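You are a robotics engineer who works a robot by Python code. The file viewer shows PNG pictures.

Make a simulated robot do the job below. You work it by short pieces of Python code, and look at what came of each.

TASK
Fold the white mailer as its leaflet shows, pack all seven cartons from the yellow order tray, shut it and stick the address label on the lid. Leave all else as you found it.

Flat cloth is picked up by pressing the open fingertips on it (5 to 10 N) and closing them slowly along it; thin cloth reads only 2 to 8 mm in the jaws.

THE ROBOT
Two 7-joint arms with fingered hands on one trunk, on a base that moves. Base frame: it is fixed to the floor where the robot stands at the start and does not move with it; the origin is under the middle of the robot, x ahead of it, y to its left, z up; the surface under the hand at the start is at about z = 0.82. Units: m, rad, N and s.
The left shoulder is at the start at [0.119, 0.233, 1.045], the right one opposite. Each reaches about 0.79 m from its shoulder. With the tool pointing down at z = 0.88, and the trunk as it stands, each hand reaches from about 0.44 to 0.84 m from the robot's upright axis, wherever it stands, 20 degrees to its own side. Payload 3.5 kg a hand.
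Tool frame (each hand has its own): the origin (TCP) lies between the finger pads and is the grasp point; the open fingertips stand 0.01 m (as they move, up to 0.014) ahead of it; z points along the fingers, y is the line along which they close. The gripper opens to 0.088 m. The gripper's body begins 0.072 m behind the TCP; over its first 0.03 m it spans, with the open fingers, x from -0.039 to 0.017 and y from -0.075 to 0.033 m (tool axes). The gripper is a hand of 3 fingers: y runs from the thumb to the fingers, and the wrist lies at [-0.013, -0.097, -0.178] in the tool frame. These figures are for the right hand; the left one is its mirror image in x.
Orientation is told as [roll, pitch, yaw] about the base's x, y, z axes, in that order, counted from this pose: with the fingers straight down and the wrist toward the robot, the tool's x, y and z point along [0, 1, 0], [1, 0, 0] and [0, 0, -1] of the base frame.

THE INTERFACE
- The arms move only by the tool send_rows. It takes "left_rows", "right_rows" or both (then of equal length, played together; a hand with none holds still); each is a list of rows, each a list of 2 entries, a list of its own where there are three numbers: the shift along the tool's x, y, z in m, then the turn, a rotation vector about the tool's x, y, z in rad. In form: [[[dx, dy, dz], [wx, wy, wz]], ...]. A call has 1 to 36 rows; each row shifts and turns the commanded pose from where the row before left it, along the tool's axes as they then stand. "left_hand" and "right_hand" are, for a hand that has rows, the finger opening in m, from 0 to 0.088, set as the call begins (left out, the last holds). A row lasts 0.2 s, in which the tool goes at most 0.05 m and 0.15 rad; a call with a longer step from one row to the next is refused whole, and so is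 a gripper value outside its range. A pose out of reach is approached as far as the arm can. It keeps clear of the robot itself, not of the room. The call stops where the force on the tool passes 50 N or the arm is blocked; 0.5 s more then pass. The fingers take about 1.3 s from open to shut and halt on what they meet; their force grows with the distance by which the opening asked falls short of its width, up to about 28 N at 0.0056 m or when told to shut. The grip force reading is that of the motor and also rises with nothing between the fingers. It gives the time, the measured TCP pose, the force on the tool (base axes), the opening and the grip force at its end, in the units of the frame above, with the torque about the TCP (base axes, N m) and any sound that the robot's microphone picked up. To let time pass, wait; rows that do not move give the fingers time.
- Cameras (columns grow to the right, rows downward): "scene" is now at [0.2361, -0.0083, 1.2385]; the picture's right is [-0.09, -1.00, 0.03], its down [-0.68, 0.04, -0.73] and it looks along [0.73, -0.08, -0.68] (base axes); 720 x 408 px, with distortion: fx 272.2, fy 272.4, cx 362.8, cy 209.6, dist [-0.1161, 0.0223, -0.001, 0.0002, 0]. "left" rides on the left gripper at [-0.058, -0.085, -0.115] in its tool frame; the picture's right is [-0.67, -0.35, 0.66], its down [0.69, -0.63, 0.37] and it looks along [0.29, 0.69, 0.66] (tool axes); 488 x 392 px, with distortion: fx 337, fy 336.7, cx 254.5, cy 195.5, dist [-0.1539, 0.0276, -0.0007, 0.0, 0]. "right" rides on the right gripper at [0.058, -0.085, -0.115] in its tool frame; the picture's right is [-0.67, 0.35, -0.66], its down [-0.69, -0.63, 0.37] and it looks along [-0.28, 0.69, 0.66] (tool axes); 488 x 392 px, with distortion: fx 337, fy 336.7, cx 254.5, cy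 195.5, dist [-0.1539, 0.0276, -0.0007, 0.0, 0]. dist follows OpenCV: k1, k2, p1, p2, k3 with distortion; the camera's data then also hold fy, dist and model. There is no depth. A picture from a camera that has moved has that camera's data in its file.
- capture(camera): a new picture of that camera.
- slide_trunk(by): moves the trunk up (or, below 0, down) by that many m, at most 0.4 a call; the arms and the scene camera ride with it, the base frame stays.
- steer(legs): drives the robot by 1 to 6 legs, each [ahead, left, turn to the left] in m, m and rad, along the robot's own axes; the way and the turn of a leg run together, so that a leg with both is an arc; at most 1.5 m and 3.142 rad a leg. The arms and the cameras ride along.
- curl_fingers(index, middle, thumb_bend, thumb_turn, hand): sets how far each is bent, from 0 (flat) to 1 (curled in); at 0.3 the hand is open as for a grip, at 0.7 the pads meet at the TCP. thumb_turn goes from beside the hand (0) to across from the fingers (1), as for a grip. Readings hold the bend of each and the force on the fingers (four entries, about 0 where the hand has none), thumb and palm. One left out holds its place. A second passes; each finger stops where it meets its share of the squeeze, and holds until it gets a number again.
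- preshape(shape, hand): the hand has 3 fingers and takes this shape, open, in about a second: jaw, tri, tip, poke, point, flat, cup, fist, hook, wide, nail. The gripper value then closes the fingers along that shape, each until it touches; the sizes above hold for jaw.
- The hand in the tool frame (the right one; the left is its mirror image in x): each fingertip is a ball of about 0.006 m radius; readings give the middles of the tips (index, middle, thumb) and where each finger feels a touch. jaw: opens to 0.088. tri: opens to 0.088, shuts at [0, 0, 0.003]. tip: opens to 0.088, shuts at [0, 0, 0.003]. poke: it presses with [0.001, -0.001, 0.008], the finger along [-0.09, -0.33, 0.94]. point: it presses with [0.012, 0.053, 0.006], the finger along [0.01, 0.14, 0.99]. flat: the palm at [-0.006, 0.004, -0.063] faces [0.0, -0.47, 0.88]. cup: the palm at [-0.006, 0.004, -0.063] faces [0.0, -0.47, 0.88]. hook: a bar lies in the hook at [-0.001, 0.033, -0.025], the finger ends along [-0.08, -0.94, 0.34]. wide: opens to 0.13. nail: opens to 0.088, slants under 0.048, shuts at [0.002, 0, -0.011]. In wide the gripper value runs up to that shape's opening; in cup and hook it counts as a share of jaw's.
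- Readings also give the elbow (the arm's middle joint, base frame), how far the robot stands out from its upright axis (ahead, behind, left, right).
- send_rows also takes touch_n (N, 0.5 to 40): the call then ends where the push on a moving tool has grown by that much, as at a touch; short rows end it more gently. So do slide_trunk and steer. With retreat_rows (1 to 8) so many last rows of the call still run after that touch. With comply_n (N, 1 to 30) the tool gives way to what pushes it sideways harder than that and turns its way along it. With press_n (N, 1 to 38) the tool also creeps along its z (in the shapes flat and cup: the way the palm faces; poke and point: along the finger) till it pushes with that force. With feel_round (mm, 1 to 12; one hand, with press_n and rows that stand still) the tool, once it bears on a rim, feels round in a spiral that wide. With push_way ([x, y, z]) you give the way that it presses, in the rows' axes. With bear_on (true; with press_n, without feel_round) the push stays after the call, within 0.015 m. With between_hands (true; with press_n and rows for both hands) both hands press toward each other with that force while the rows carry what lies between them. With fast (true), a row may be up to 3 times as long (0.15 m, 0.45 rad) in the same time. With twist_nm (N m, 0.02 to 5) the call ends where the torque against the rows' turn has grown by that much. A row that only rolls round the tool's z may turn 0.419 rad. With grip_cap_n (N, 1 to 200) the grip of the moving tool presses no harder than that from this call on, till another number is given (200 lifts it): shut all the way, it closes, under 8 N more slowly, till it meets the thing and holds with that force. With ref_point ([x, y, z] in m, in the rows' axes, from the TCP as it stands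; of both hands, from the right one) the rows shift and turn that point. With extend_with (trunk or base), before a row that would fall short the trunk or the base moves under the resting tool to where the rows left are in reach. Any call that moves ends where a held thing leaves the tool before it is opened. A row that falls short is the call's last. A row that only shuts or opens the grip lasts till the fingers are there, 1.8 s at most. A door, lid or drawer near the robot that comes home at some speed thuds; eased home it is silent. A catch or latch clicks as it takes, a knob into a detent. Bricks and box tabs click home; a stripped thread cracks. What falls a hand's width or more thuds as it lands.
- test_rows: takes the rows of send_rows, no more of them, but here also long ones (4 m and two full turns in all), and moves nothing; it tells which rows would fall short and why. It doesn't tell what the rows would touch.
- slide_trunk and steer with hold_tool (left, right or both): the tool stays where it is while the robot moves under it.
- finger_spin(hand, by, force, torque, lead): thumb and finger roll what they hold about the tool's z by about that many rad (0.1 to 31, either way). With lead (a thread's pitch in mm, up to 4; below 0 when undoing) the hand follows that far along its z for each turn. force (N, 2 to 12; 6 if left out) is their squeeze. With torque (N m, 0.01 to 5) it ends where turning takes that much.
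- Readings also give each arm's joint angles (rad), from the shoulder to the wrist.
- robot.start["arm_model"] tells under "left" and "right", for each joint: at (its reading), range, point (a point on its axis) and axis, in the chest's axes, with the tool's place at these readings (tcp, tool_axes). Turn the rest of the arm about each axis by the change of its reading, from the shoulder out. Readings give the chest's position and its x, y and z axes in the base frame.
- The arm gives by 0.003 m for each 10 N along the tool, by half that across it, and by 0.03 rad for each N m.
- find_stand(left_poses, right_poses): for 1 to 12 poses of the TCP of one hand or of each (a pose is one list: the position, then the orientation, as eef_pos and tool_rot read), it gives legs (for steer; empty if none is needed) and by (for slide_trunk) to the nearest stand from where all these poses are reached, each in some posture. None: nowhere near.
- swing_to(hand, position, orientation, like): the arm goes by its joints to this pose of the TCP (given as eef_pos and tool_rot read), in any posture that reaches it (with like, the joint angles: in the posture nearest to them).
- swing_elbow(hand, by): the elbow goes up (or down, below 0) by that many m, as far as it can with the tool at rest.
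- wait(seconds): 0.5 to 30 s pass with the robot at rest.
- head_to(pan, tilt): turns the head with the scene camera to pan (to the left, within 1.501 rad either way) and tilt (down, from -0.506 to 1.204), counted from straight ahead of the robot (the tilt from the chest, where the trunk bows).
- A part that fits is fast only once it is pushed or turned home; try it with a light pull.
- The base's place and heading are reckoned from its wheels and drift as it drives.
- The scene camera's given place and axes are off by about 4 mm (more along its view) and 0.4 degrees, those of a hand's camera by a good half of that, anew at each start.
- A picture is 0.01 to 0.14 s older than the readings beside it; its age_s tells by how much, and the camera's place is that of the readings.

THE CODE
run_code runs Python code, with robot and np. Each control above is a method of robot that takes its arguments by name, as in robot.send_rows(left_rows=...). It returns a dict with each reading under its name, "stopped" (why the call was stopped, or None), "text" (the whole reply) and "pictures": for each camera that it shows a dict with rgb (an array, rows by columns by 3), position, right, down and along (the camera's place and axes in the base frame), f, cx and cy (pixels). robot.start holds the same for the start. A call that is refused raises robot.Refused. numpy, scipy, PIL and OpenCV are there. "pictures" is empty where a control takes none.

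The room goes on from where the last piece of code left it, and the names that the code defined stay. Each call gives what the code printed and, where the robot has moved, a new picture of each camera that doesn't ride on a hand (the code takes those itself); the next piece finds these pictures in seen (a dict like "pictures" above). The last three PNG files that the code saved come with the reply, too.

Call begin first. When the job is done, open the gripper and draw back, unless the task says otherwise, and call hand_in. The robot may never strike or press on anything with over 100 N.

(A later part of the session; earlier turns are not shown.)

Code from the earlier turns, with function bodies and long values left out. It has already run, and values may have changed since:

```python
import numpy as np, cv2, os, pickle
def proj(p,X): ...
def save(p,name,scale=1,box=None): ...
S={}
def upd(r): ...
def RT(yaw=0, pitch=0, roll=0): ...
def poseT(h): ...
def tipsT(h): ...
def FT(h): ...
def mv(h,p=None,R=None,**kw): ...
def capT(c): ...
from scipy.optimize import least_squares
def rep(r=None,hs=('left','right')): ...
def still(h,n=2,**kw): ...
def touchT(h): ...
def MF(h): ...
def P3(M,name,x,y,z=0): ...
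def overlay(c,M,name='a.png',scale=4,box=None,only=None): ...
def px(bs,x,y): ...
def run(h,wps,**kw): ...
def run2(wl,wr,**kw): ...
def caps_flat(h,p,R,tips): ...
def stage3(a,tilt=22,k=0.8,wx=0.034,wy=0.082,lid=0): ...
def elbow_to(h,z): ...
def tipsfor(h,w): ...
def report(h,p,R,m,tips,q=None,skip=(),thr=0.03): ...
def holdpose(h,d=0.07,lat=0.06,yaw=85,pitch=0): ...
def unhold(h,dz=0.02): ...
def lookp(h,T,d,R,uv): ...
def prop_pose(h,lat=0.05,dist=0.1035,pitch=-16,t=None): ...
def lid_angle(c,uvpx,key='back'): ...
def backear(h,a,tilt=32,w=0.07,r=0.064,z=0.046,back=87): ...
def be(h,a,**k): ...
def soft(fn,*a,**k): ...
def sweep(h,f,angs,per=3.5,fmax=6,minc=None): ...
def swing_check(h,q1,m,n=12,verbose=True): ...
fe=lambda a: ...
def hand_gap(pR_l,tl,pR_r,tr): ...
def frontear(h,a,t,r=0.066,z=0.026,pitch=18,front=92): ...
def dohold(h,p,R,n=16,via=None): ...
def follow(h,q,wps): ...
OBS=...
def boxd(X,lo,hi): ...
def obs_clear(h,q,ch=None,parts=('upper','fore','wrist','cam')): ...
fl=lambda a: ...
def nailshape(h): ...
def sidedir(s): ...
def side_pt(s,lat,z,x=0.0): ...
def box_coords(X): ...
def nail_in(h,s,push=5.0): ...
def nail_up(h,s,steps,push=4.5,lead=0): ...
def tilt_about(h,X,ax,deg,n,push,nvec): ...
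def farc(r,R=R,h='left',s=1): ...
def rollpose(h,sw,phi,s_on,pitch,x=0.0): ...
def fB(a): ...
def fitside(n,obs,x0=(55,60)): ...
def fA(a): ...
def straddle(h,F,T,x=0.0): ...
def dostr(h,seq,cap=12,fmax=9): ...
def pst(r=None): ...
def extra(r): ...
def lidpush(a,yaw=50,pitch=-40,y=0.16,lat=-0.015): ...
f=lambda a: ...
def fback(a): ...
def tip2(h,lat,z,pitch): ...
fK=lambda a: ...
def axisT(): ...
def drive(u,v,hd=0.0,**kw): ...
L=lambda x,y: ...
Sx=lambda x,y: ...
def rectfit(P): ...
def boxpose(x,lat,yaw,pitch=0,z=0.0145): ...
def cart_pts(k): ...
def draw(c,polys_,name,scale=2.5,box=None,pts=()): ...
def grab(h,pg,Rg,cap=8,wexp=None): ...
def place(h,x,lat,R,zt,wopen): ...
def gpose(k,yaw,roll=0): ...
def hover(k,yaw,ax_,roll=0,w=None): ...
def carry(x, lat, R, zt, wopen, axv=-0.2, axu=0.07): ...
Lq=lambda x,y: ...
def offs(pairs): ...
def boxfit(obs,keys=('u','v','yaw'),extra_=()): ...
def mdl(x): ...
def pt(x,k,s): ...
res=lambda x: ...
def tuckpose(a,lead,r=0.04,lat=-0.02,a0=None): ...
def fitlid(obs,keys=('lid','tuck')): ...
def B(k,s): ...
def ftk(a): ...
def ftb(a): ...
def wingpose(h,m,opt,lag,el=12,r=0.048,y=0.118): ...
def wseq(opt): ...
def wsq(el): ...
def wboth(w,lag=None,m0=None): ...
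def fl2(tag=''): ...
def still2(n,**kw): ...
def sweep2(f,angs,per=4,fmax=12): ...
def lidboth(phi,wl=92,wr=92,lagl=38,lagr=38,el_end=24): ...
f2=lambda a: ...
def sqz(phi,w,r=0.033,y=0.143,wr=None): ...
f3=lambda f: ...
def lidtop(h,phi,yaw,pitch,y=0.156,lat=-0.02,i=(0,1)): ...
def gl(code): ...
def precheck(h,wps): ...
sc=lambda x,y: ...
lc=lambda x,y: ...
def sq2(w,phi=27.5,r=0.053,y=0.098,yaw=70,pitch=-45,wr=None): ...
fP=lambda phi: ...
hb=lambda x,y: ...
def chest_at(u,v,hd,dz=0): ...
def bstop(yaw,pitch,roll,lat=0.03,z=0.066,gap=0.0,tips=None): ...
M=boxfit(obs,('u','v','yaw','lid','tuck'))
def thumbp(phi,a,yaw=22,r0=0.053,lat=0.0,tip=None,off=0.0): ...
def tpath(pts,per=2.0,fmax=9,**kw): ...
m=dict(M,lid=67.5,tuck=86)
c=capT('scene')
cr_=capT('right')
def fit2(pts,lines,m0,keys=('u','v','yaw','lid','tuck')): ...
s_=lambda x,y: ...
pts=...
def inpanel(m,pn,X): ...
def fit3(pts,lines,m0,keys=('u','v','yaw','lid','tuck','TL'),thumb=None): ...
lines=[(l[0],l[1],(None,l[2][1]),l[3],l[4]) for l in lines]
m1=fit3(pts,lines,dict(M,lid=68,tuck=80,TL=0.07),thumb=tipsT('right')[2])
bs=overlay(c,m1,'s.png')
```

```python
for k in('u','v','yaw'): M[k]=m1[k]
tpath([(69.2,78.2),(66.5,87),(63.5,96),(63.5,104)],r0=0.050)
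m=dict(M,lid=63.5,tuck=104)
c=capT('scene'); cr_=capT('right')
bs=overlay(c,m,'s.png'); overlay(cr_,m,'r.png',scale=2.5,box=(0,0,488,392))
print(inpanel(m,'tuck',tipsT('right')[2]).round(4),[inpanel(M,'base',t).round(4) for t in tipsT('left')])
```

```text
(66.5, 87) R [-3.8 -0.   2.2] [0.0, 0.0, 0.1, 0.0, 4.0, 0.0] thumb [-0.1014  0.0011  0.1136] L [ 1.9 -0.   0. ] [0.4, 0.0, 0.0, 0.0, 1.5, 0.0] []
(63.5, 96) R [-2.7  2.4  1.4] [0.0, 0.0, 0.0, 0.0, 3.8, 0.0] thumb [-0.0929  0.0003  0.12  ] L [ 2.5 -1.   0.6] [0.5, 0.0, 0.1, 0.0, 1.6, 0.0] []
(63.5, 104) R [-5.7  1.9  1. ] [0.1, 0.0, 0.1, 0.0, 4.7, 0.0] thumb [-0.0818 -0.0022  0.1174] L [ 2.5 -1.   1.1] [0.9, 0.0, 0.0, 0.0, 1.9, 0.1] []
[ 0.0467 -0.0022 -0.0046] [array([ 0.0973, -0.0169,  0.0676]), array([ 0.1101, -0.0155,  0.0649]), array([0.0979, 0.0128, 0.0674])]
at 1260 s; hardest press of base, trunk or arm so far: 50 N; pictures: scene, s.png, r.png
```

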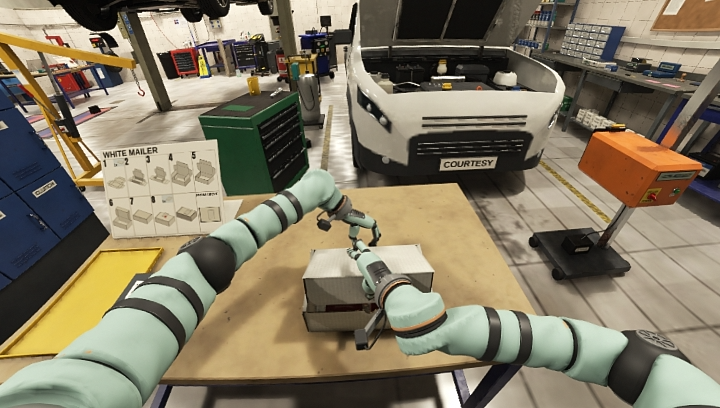

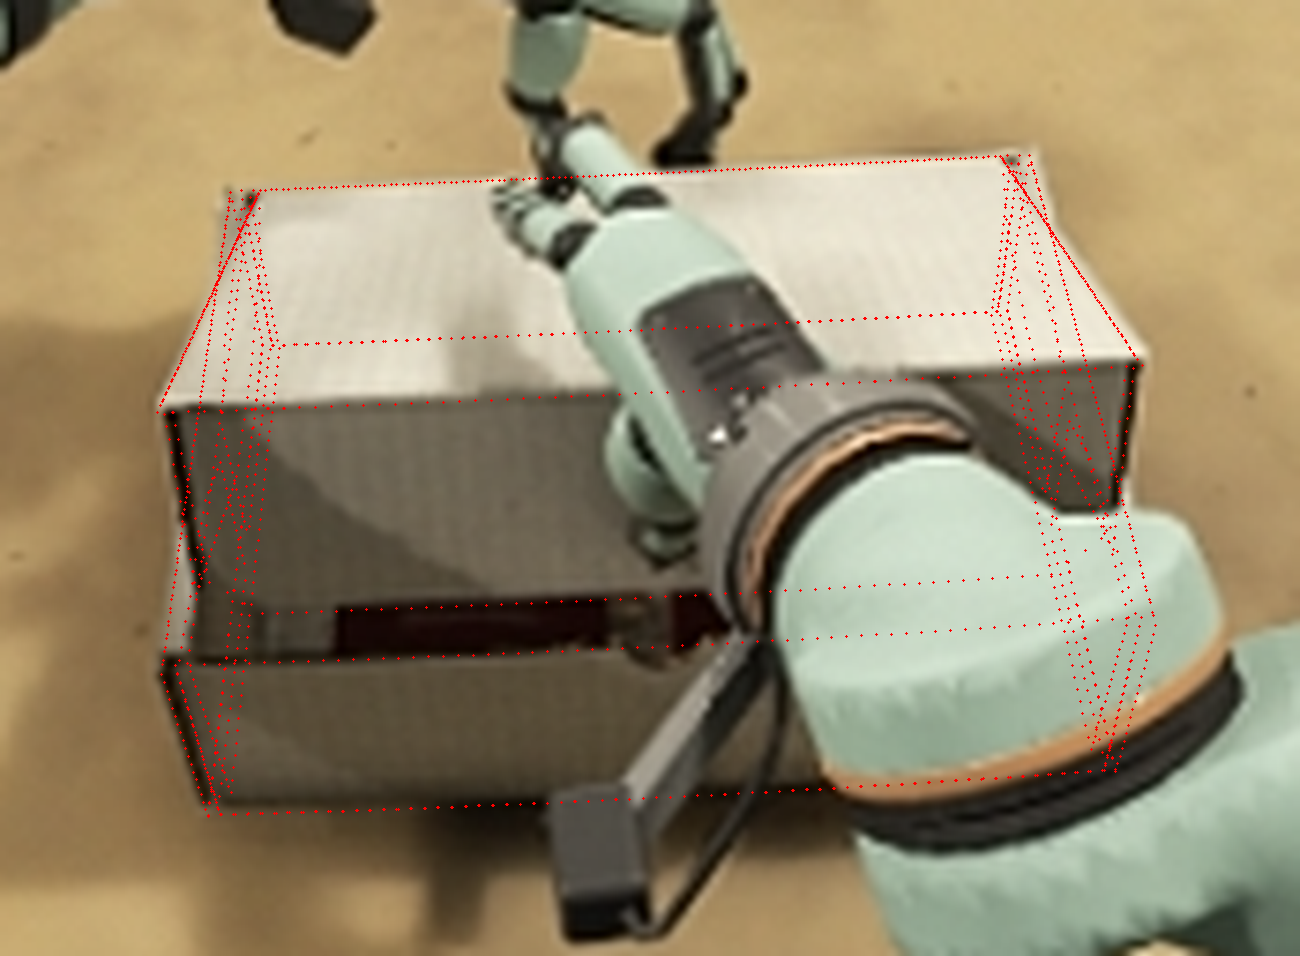

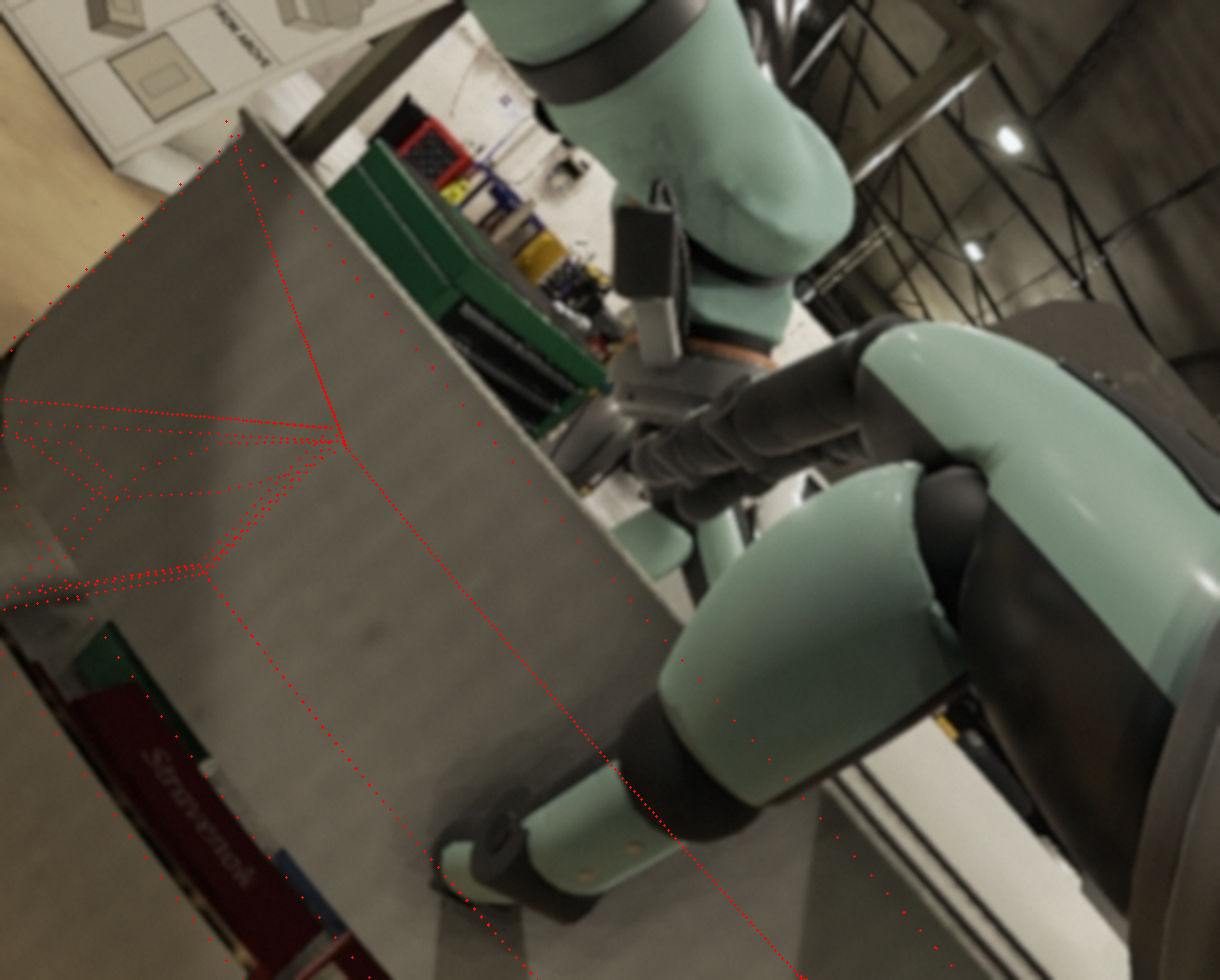

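```python
tpath([(63.5,104),(66,104),(68.5,104),(71,103.5),(73,103)],r0=0.049,per=1.5)
m=dict(M,lid=73,tuck=103)
c=capT('scene'); cr_=capT('right')
bs=overlay(c,m,'s.png'); overlay(cr_,m,'r.png',scale=2.5,box=(0,0,488,392))
print(inpanel(m,'tuck',tipsT('right')[2]).round(4),[inpanel(M,'base',t).round(4) for t in tipsT('right')])
```

```text
(66, 104) R [-1.3 -0.6  1.4] [0.0, 0.0, 0.0, 0.0, 2.5, 0.1] thumb [-0.0868 -0.0019  0.1111] L [2.9 0.3 0.5] [0.8, 0.1, 0.0, 0.0, 1.5, 0.0] []
(68.5, 104) R [-3.7 -0.7  1.1] [0.0, 0.0, 0.0, 0.1, 2.5, 0.0] thumb [-0.0867  0.0019  0.103 ] L [ 2.5 -0.1 -1.2] [0.9, 0.0, 0.1, 0.0, 1.4, 0.0] []
(71, 103.5) R [-2.   0.1  0.9] [0.0, 0.0, 0.1, 0.0, 2.6, 0.0] thumb [-0.0869  0.0015  0.0962] L [ 0.9 -0.7  0.3] [1.1, 0.1, 0.1, 0.0, 1.0, 0.0] []
(73, 103) R [-3.   0.6  1.3] [0.0, 0.1, 0.0, 0.1, 2.7, 0.0] thumb [-0.0899  0.0003  0.0908] L [ 3.1 -1.1  0.4] [0.9, 0.0, 0.0, 0.0, 1.2, 0.0] []
[ 0.0445  0.0003 -0.0083] [array([-0.0221,  0.0322,  0.1485]), array([-0.015 ,  0.0194,  0.1495]), array([-0.0899,  0.0003,  0.0908])]
at 1266 s; hardest press of base, trunk or arm so far: 50 N; pictures: scene, s.png, r.png
```

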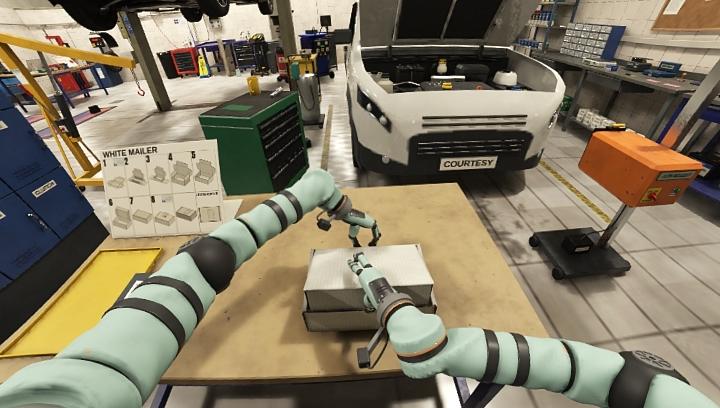

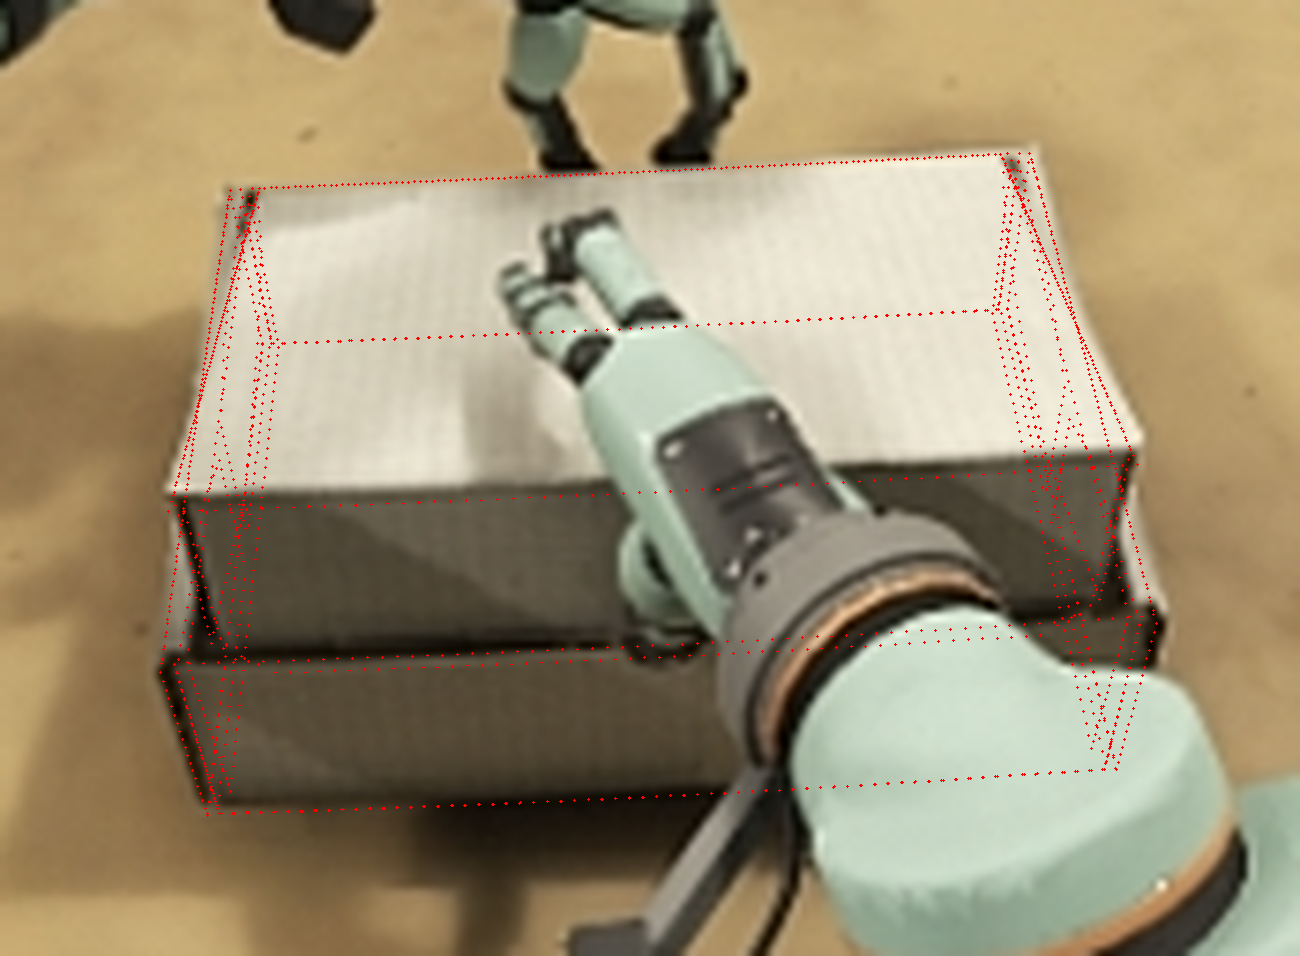

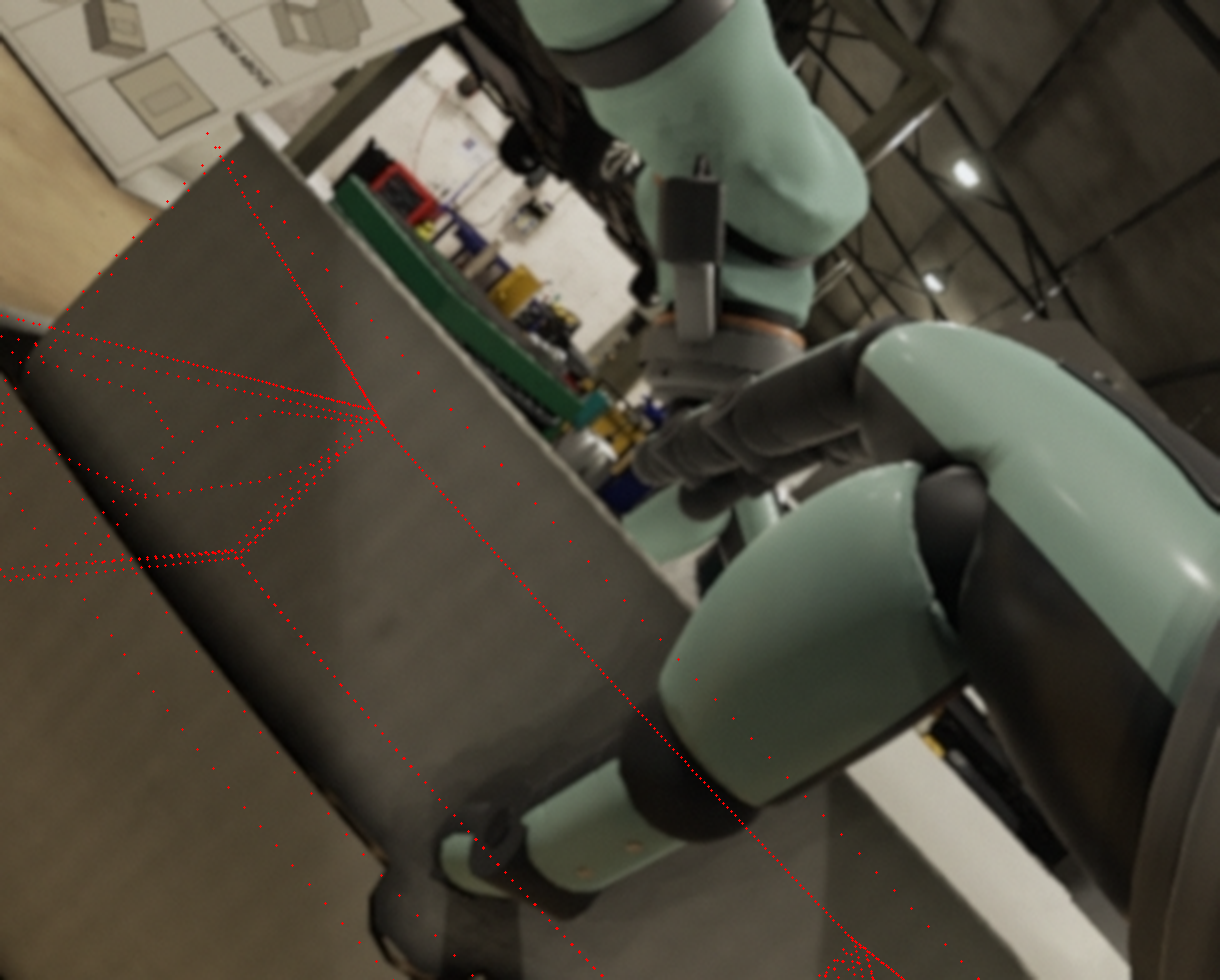

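```python
tpath([(73,103),(75.5,101.5)],r0=0.049,per=1.0)
ex=P3(M,'base',1,0)-P3(M,'base',0,0)
for k in range(3):
    p_,R_=poseT('right'); soft(mv,'right',p_-ex*0.004+[0,0,0.0003],R_,step=0.0015,quiet=True); print(S['right_finger forces'],S['left_finger forces'],inpanel(M,'base',tipsT('right')[2]).round(4))
p_,R_=poseT('right'); soft(mv,'right',p_-ex*0.012+[0,0,0.012],R_,step=0.005)
m=dict(M,lid=74,tuck=98)
c=capT('scene'); cr_=capT('right')
bs=overlay(c,m,'s.png'); overlay(cr_,m,'r.png',scale=2.5,box=(0,0,488,392))
```

```text
(75.5, 101.5) R [-2.4  0.3  1.6] [0.1, 0.0, 0.1, 0.0, 2.4, 0.0] thumb [-0.0893  0.0003  0.0826] L [ 3.  -0.7  0.3] [1.6, 0.0, 0.0, 0.0, 1.1, 0.0] []
[0.0, 0.0, 0.1, 0.0, 0.5, 0.0] [1.3, 0.0, 0.0, 0.1, 0.9, 0.1] [-0.0915 -0.0031  0.082 ]
[0.0, 0.0, 0.0, 0.1, 0.1, 0.0] [1.0, 0.0, 0.0, 0.1, 0.8, 0.1] [-0.1005 -0.0028  0.0796]
[0.0, 0.1, 0.0, 0.0, 0.0, 0.0] [1.1, 0.1, 0.1, 0.1, 0.9, 0.0] [-0.1041 -0.0057  0.0794]
R p [ 0.5332 -0.1208  0.9463] ypr [ 18.6 -39.5  -0.4] F [-0.9  0.6  0.3] w 0.0818 ff [0.1, 0.1, 0.1, 0.0, 0.1, 0.1] elb [ 0.26 -0.46  1.01]
   >> left_touch: [[-0.0095, 0.0137, 0.0048], -, [-0.0047, -0.0172, 0.0008]]
at 1273 s; hardest press of base, trunk or arm so far: 50 N; pictures: scene, s.png, r.png
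```

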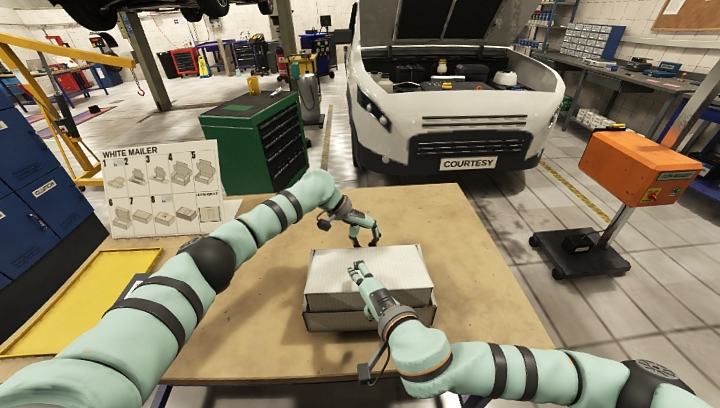

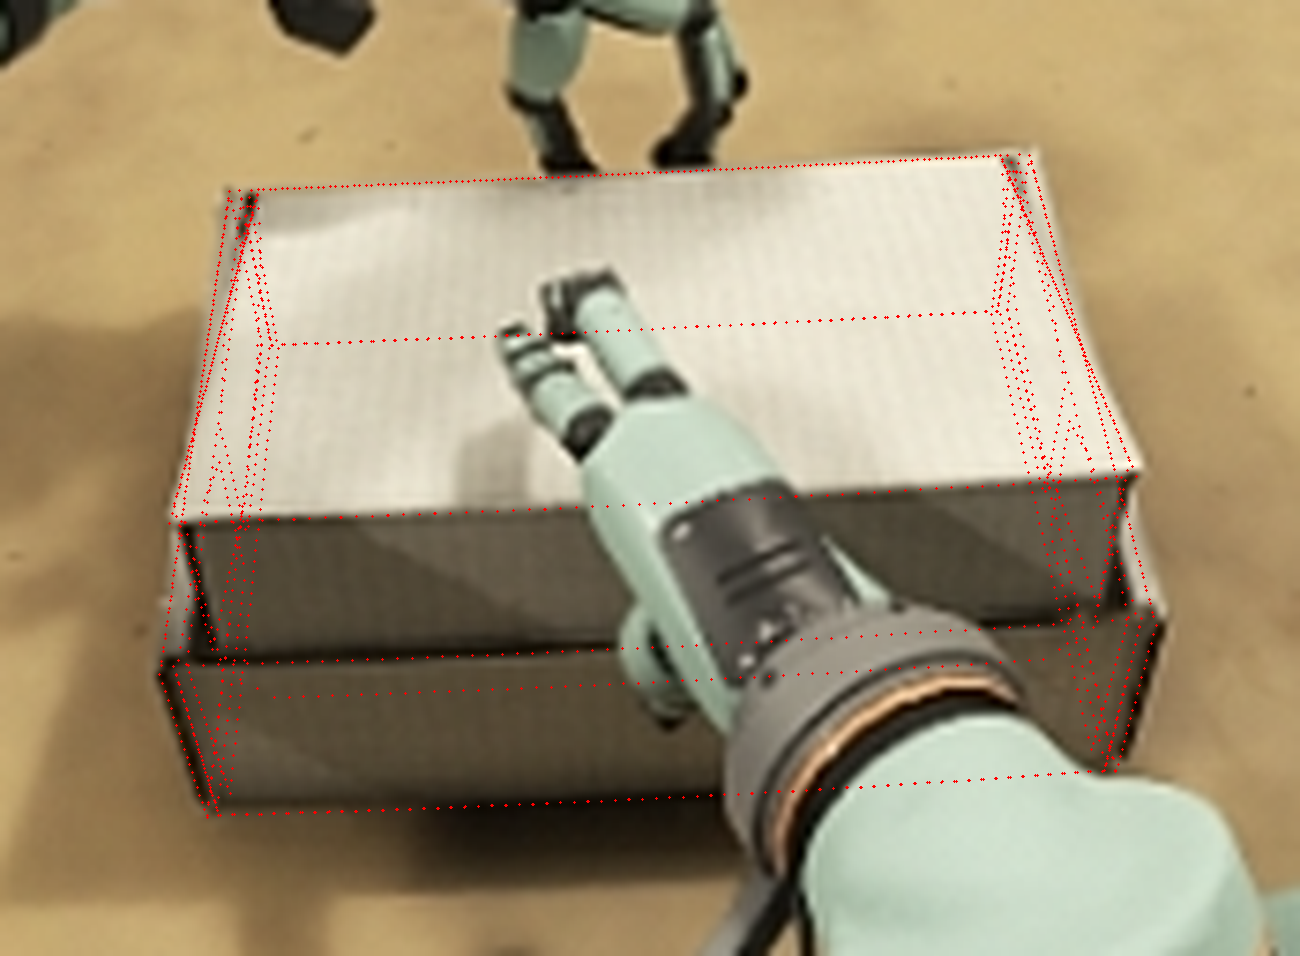

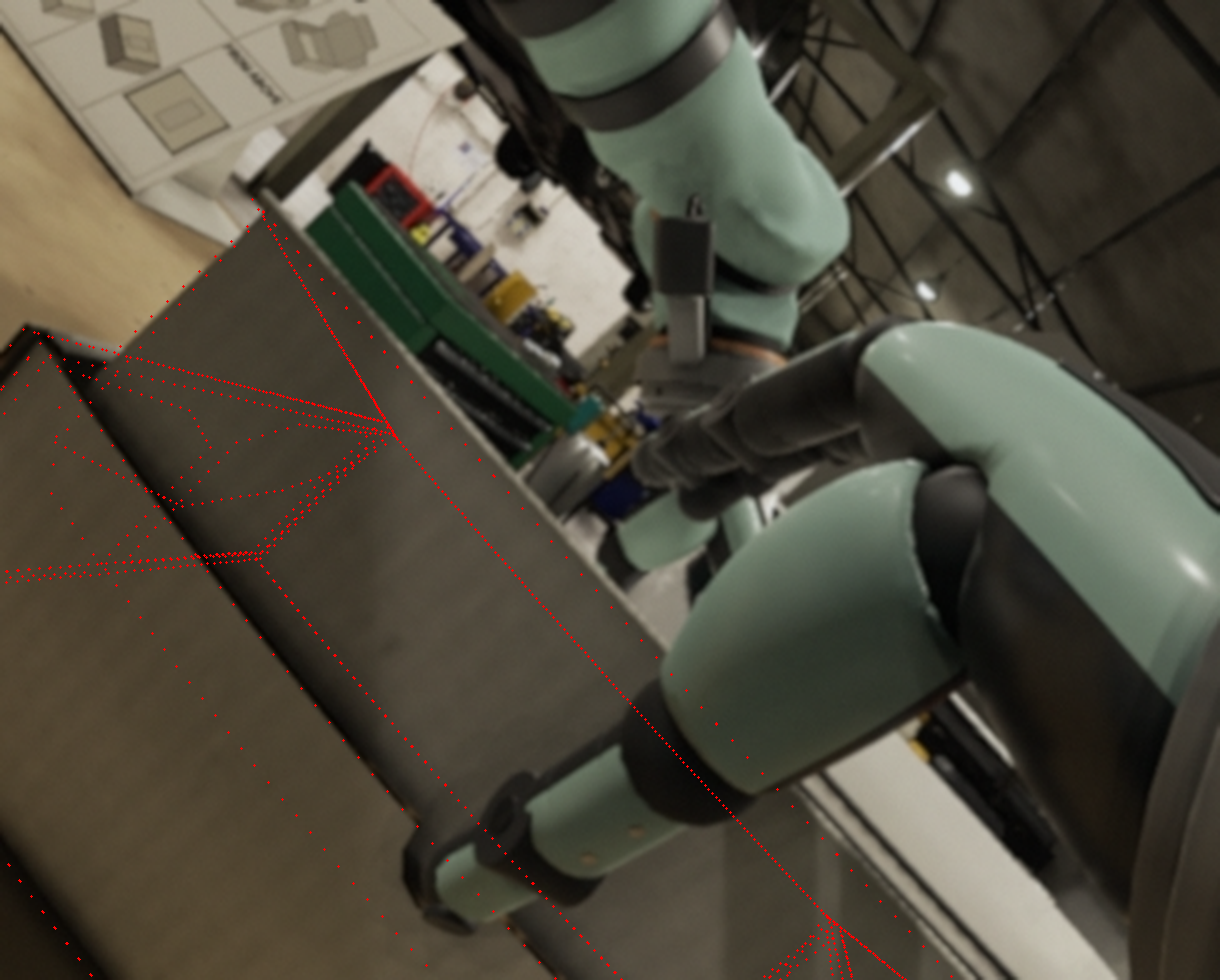

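```python
M['lid']=74; M['tuck']=98
p_,R_=poseT('left'); soft(mv,'left',p_+ex*0.012,R_,step=0.004,quiet=True); mv('left',p_+ex*0.02+[0,0,0.09],R_,quiet=True)
mv('left',np.array([0.70,0.06,1.05]),RT(M['yaw']-76,-12,-3),quiet=True); mv('left',side_pt(1,0.25,1.01,-0.02),RT(M['yaw']-70,-33))
p_,R_=poseT('right'); mv('right',p_+[-0.004,0,0.07],R_,step=0.02,quiet=True)
Rp=RT(M['yaw']+60,-6)
mv('right',P3(M,'lid',0.16,0,-0.06),Rp,w=0.008); still('right',n=4)
fQ=lambda phi: lidtop('right',phi,60,-6,y=0.160,lat=0.0,i=2)
mv('right',*fQ(70)[:2],step=0.015)
print([inpanel(M,'lid',t).round(4) for t in tipsT('right')])
sweep('right',fQ,[70,75,79,83,86,88,90],per=1.0,fmax=7)
print(extra(S))
m=dict(M,lid=90,tuck=90)
c=capT('scene'); cl_=capT('left')
bs=overlay(c,m,'s.png'); overlay(cl_,m,'l.png',scale=2.5,box=(0,0,488,392))
```

```text
L p [0.6075 0.1145 1.0095] ypr [-74.1 -32.9   0.2] F [-1.2  0.2  0.3] w 0.0206 ff [0.0, 0.0, 0.0, 0.1, 0.0, 0.0] elb [0.3  0.4  1.08]
R p [ 0.5707 -0.135   1.008 ] ypr [56.  -6.1 -0.2] F [ 0.1 -0.1 -0.7] w 0.0074 ff [0.0, 0.0, 0.0, 0.0, 0.1, 0.0] elb [ 0.32 -0.45  1.23]
R p [ 0.5646 -0.126   0.9689] ypr [56.5 -6.   0.1] F [-0.3  0.2  0.4] w 0.0082 ff [0.0, 0.0, 0.0, 0.0, 0.1, 0.1] elb [ 0.33 -0.44  1.21]
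[array([ 0.1532,  0.0194, -0.0218]), array([ 0.1418,  0.0141, -0.0259]), array([ 0.1589, -0.0011, -0.0196])]
75 [ 1.2 -1.   0.9] [0.0, 0.1, 0.0, 0.0, 1.5, 0.1] [array([ 0.5493, -0.1342,  0.9438])]
79 [ 0.8 -0.5  0.6] [0.0, 0.1, 0.1, 0.1, 1.7, 0.0] [array([ 0.5445, -0.134 ,  0.9326])]
83 [0.1 0.7 2. ] [0.0, 0.1, 0.0, 0.0, 2.3, 0.0] [array([ 0.5444, -0.1331,  0.9238])]
86 [-0.7  0.7  2. ] [0.0, 0.0, 0.0, 0.1, 1.9, 0.0] [array([ 0.5428, -0.1344,  0.9137])]
88 [ 1.  -0.4  1.9] [0.0, 0.1, 0.0, 0.1, 1.9, 0.0] [array([ 0.5421, -0.1354,  0.9088])]
90 [ 0.9 -0.1  1.8] [0.0, 0.1, 0.0, 0.1, 2.5, 0.0] [array([ 0.5391, -0.1337,  0.904 ])]
[]
at 1291 s; hardest press of base, trunk or arm so far: 50 N; pictures: scene, s.png, l.png
```

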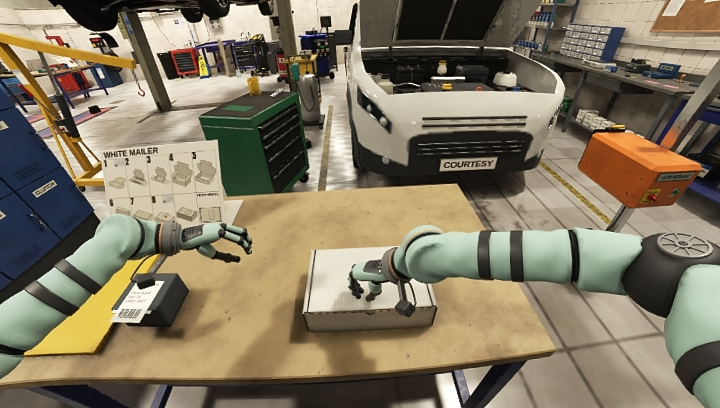

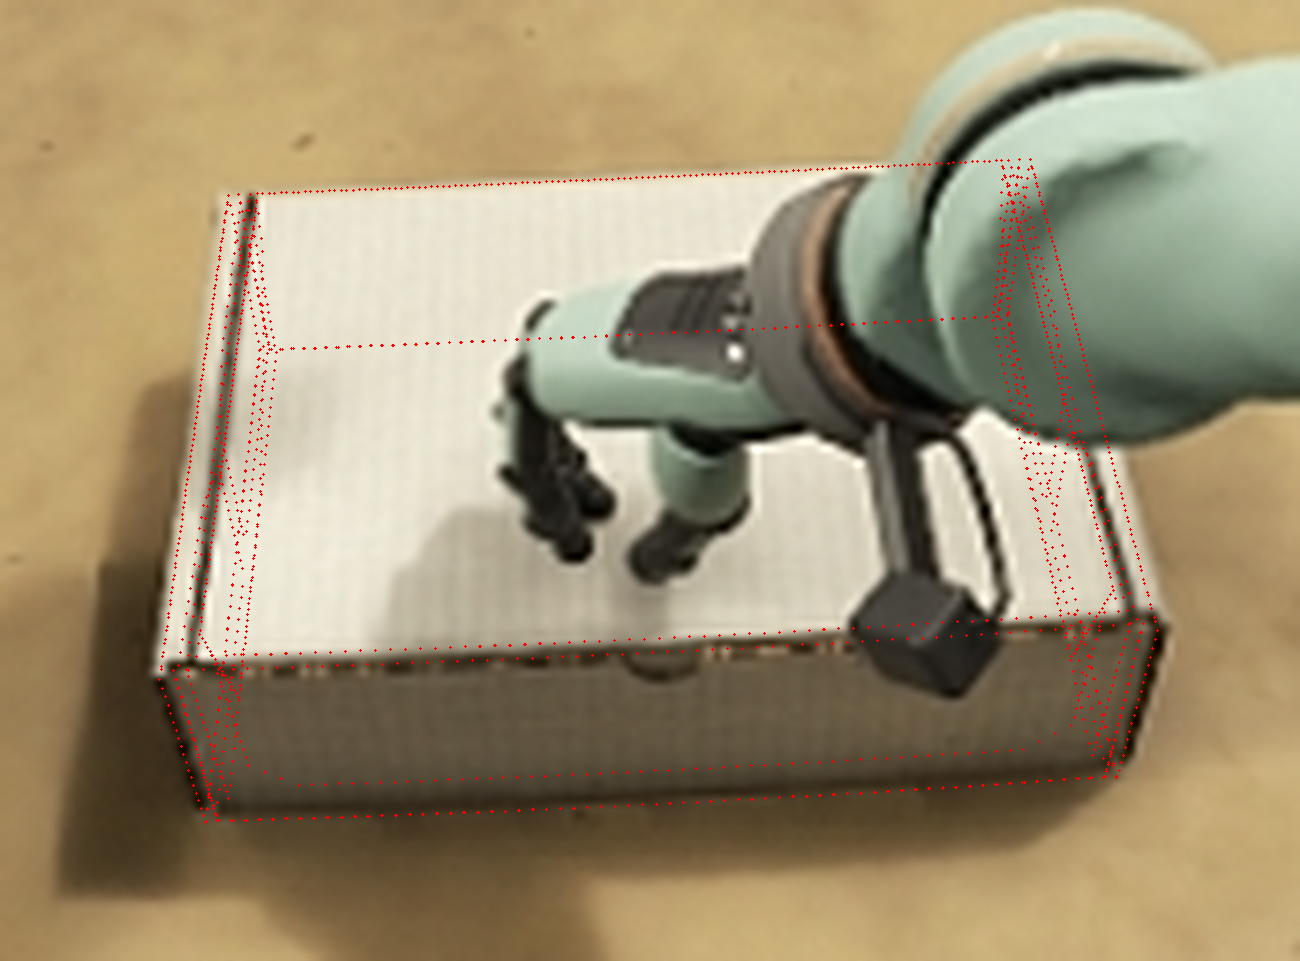

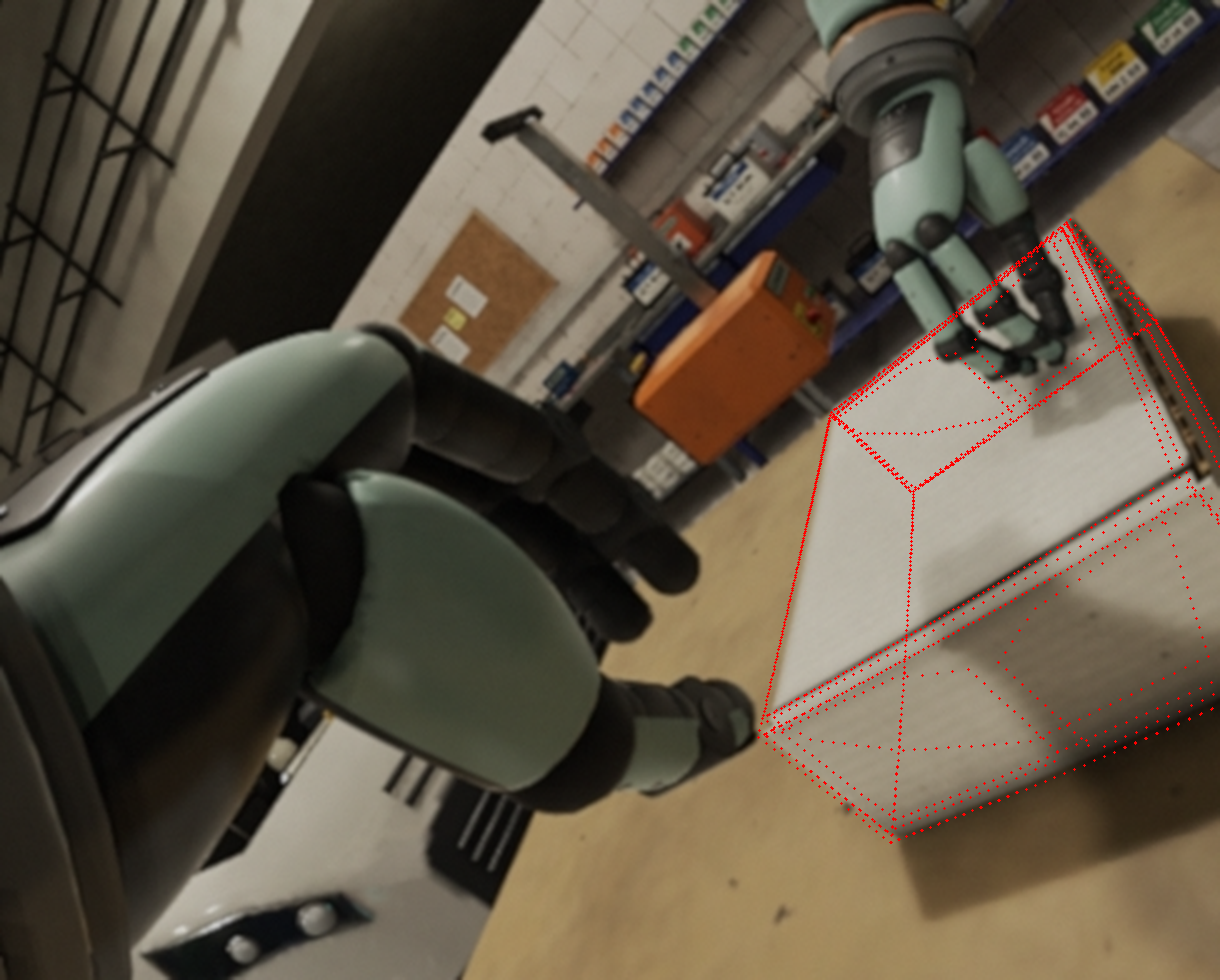

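```python
for ph in (90.4,90.8,91.2):
    r=soft(mv,'right',*fQ(ph)[:2],step=0.0006,quiet=True); print(ph,S['right_finger forces'],tipsT('right')[2].round(4),[l for l in S['text'].split('\n') if 'heard' in l])
    if max(S['right_finger forces'])>5: break
p_,R_=poseT('right'); soft(mv,'right',p_+[0,0,0.008],R_,step=0.001,quiet=True); print(S['right_finger forces'])
mv('right',p_+[0,0,0.06],R_,quiet=True)
mv('right',side_pt(-1,0.20,0.96,-0.10),RT(M['yaw']+58,-35))
r=upd(robot.wait(seconds=3))
c=capT('scene'); cl_=capT('left'); cr_=capT('right')
M['lid']=90; M['tuck']=90
save(c,'s.png',7,(285,230,455,345)); save(cl_,'l.png',5,(280,70,488,345)); save(cr_,'r.png',2.5)
```

```text
90.4 [0.0, 0.0, 0.1, 0.0, 0.5, 0.1] [ 0.5444 -0.1336  0.9097] []
90.8 [0.0, 0.0, 0.0, 0.1, 1.3, 0.0] [ 0.5462 -0.135   0.9099] []
91.2 [0.1, 0.0, 0.0, 0.0, 1.2, 0.0] [ 0.5463 -0.1326  0.9066] []
[0.0, 0.0, 0.1, 0.1, 0.1, 0.0]
R p [ 0.5001 -0.3312  0.9602] ypr [ 54.1 -35.    0.3] F [-0.8 -0.3 -0.5] w 0.008 ff [0.0, 0.0, 0.0, 0.1, 0.1, 0.0] elb [ 0.14 -0.59  1.08]
at 1302 s; hardest press of base, trunk or arm so far: 50 N; pictures: scene, s.png, l.png, r.png
```

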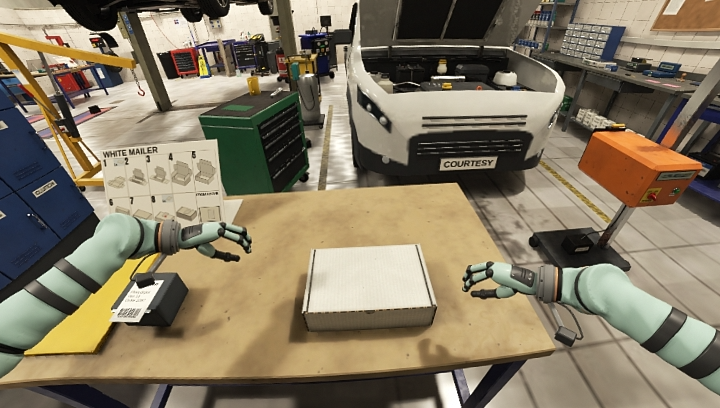

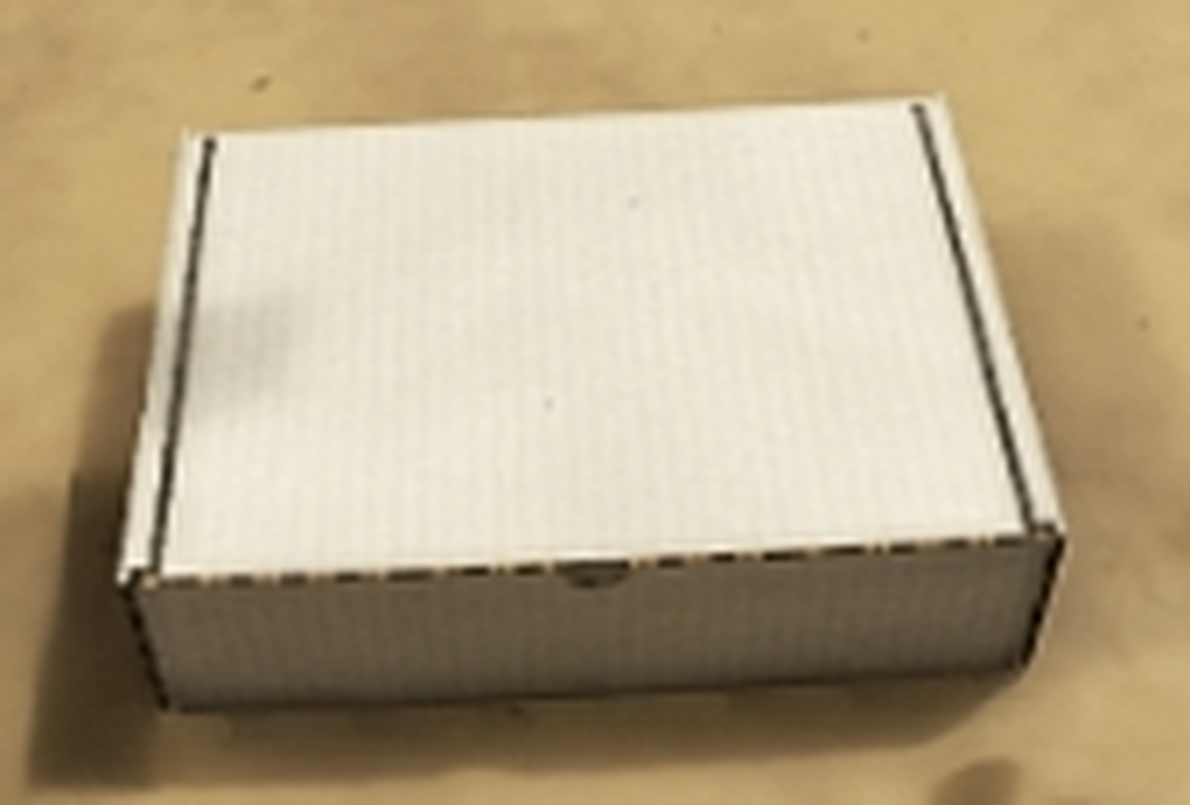

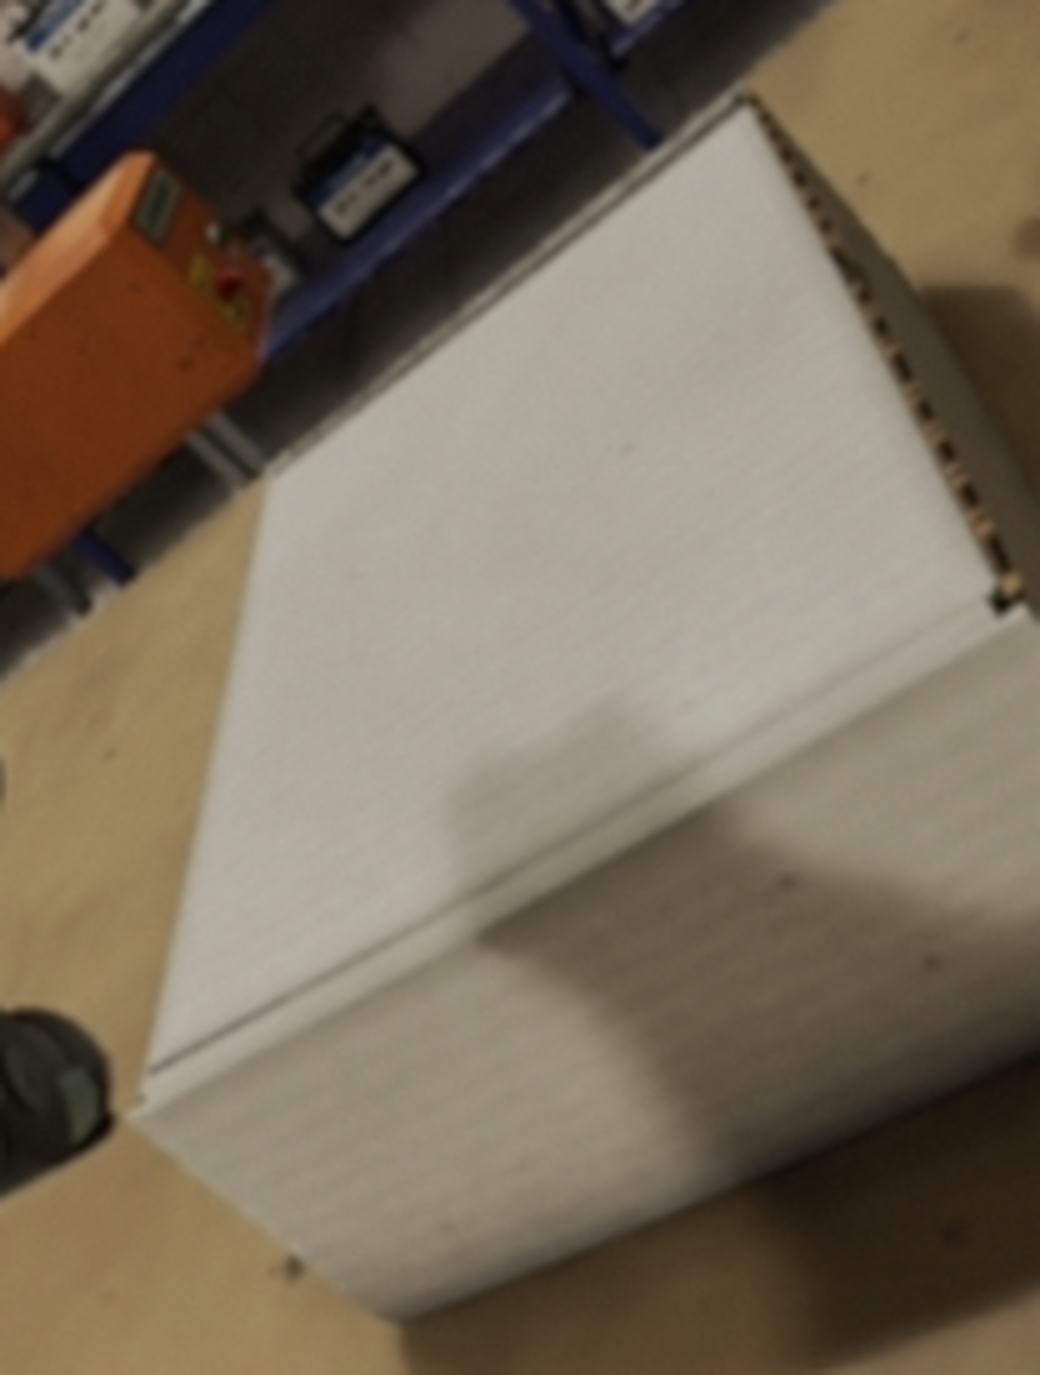

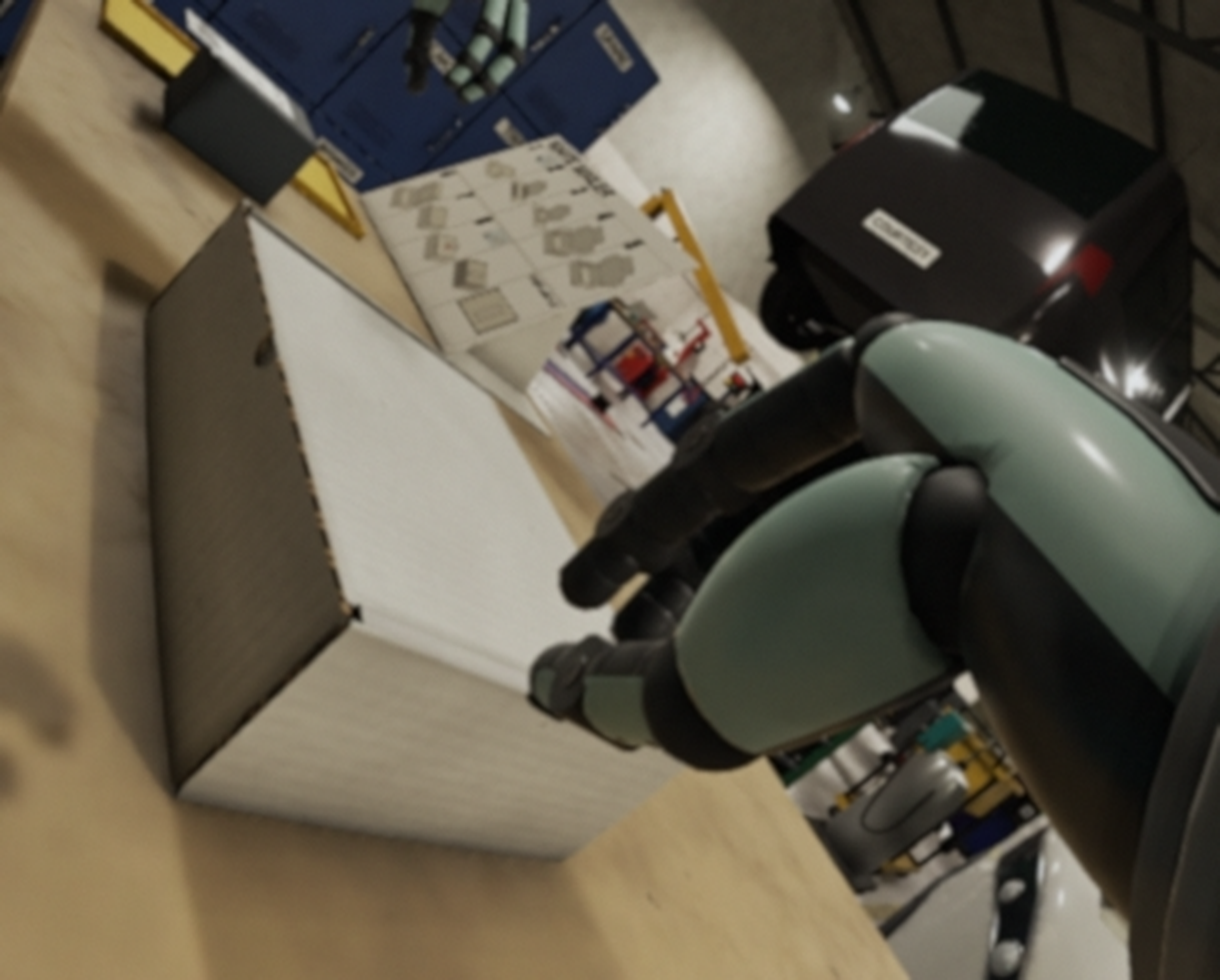

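```python
run2([(np.array([0.58,0.05,1.10]),RT(-55,-20))],[(np.array([0.46,-0.40,1.06]),RT(30,-25))])
r=drive(0.08,0.22,0)
r=upd(robot.head_to(pan=0.3,tilt=0.5)); rep()
c=capT('scene'); save(c,'s.png',2)
print(OBS)
```

```text
L p [0.5808 0.0504 1.1005] ypr [-55.1 -20.2   0.1] F [-0.5 -0.3 -0.2] w 0.0206 ff [0.0, 0.0, 0.1, 0.1, 0.0, 0.0] elb [0.32 0.4  1.25]
R p [ 0.4602 -0.4008  1.0603] ypr [ 30.  -25.3  -0.1] F [ 0.1  0.1 -0.2] w 0.008 ff [0.0, 0.0, 0.1, 0.0, 0.0, 0.0] elb [ 0.07 -0.61  1.25]
axis [0.0329 0.2147 0.003 ] None []
L p [0.4581 0.5097 1.1002] ypr [-34.5 -20.1   0.2] F [-0.2  0.2  0. ] w 0.0206 ff [0.1, 0.0, 0.0, 0.1, 0.0, 0.0] elb [0.09 0.75 1.25]
R p [0.505  0.0465 1.0614] ypr [ 50.5 -25.2  -0.1] F [-0.6  0.4  0.4] w 0.008 ff [0.1, 0.1, 0.0, 0.0, 0.1, 0.1] elb [ 0.22 -0.29  1.25]
{'printer': ([0.51, 0.33, 0.82], [0.68, 0.47, 0.915]), 'tray': ([0.485, 0.49, 0.82], [0.84, 0.735, 0.84]), 'leaflet': ([0.885, 0.3, 0.82], [1.09, 0.73, 1.08]), 'table': ([0.414, -0.525, 0.77], [1.113, 0.76, 0.8205])}
at 1307 s; hardest press of base, trunk or arm so far: 50 N; pictures: scene, s.png
```

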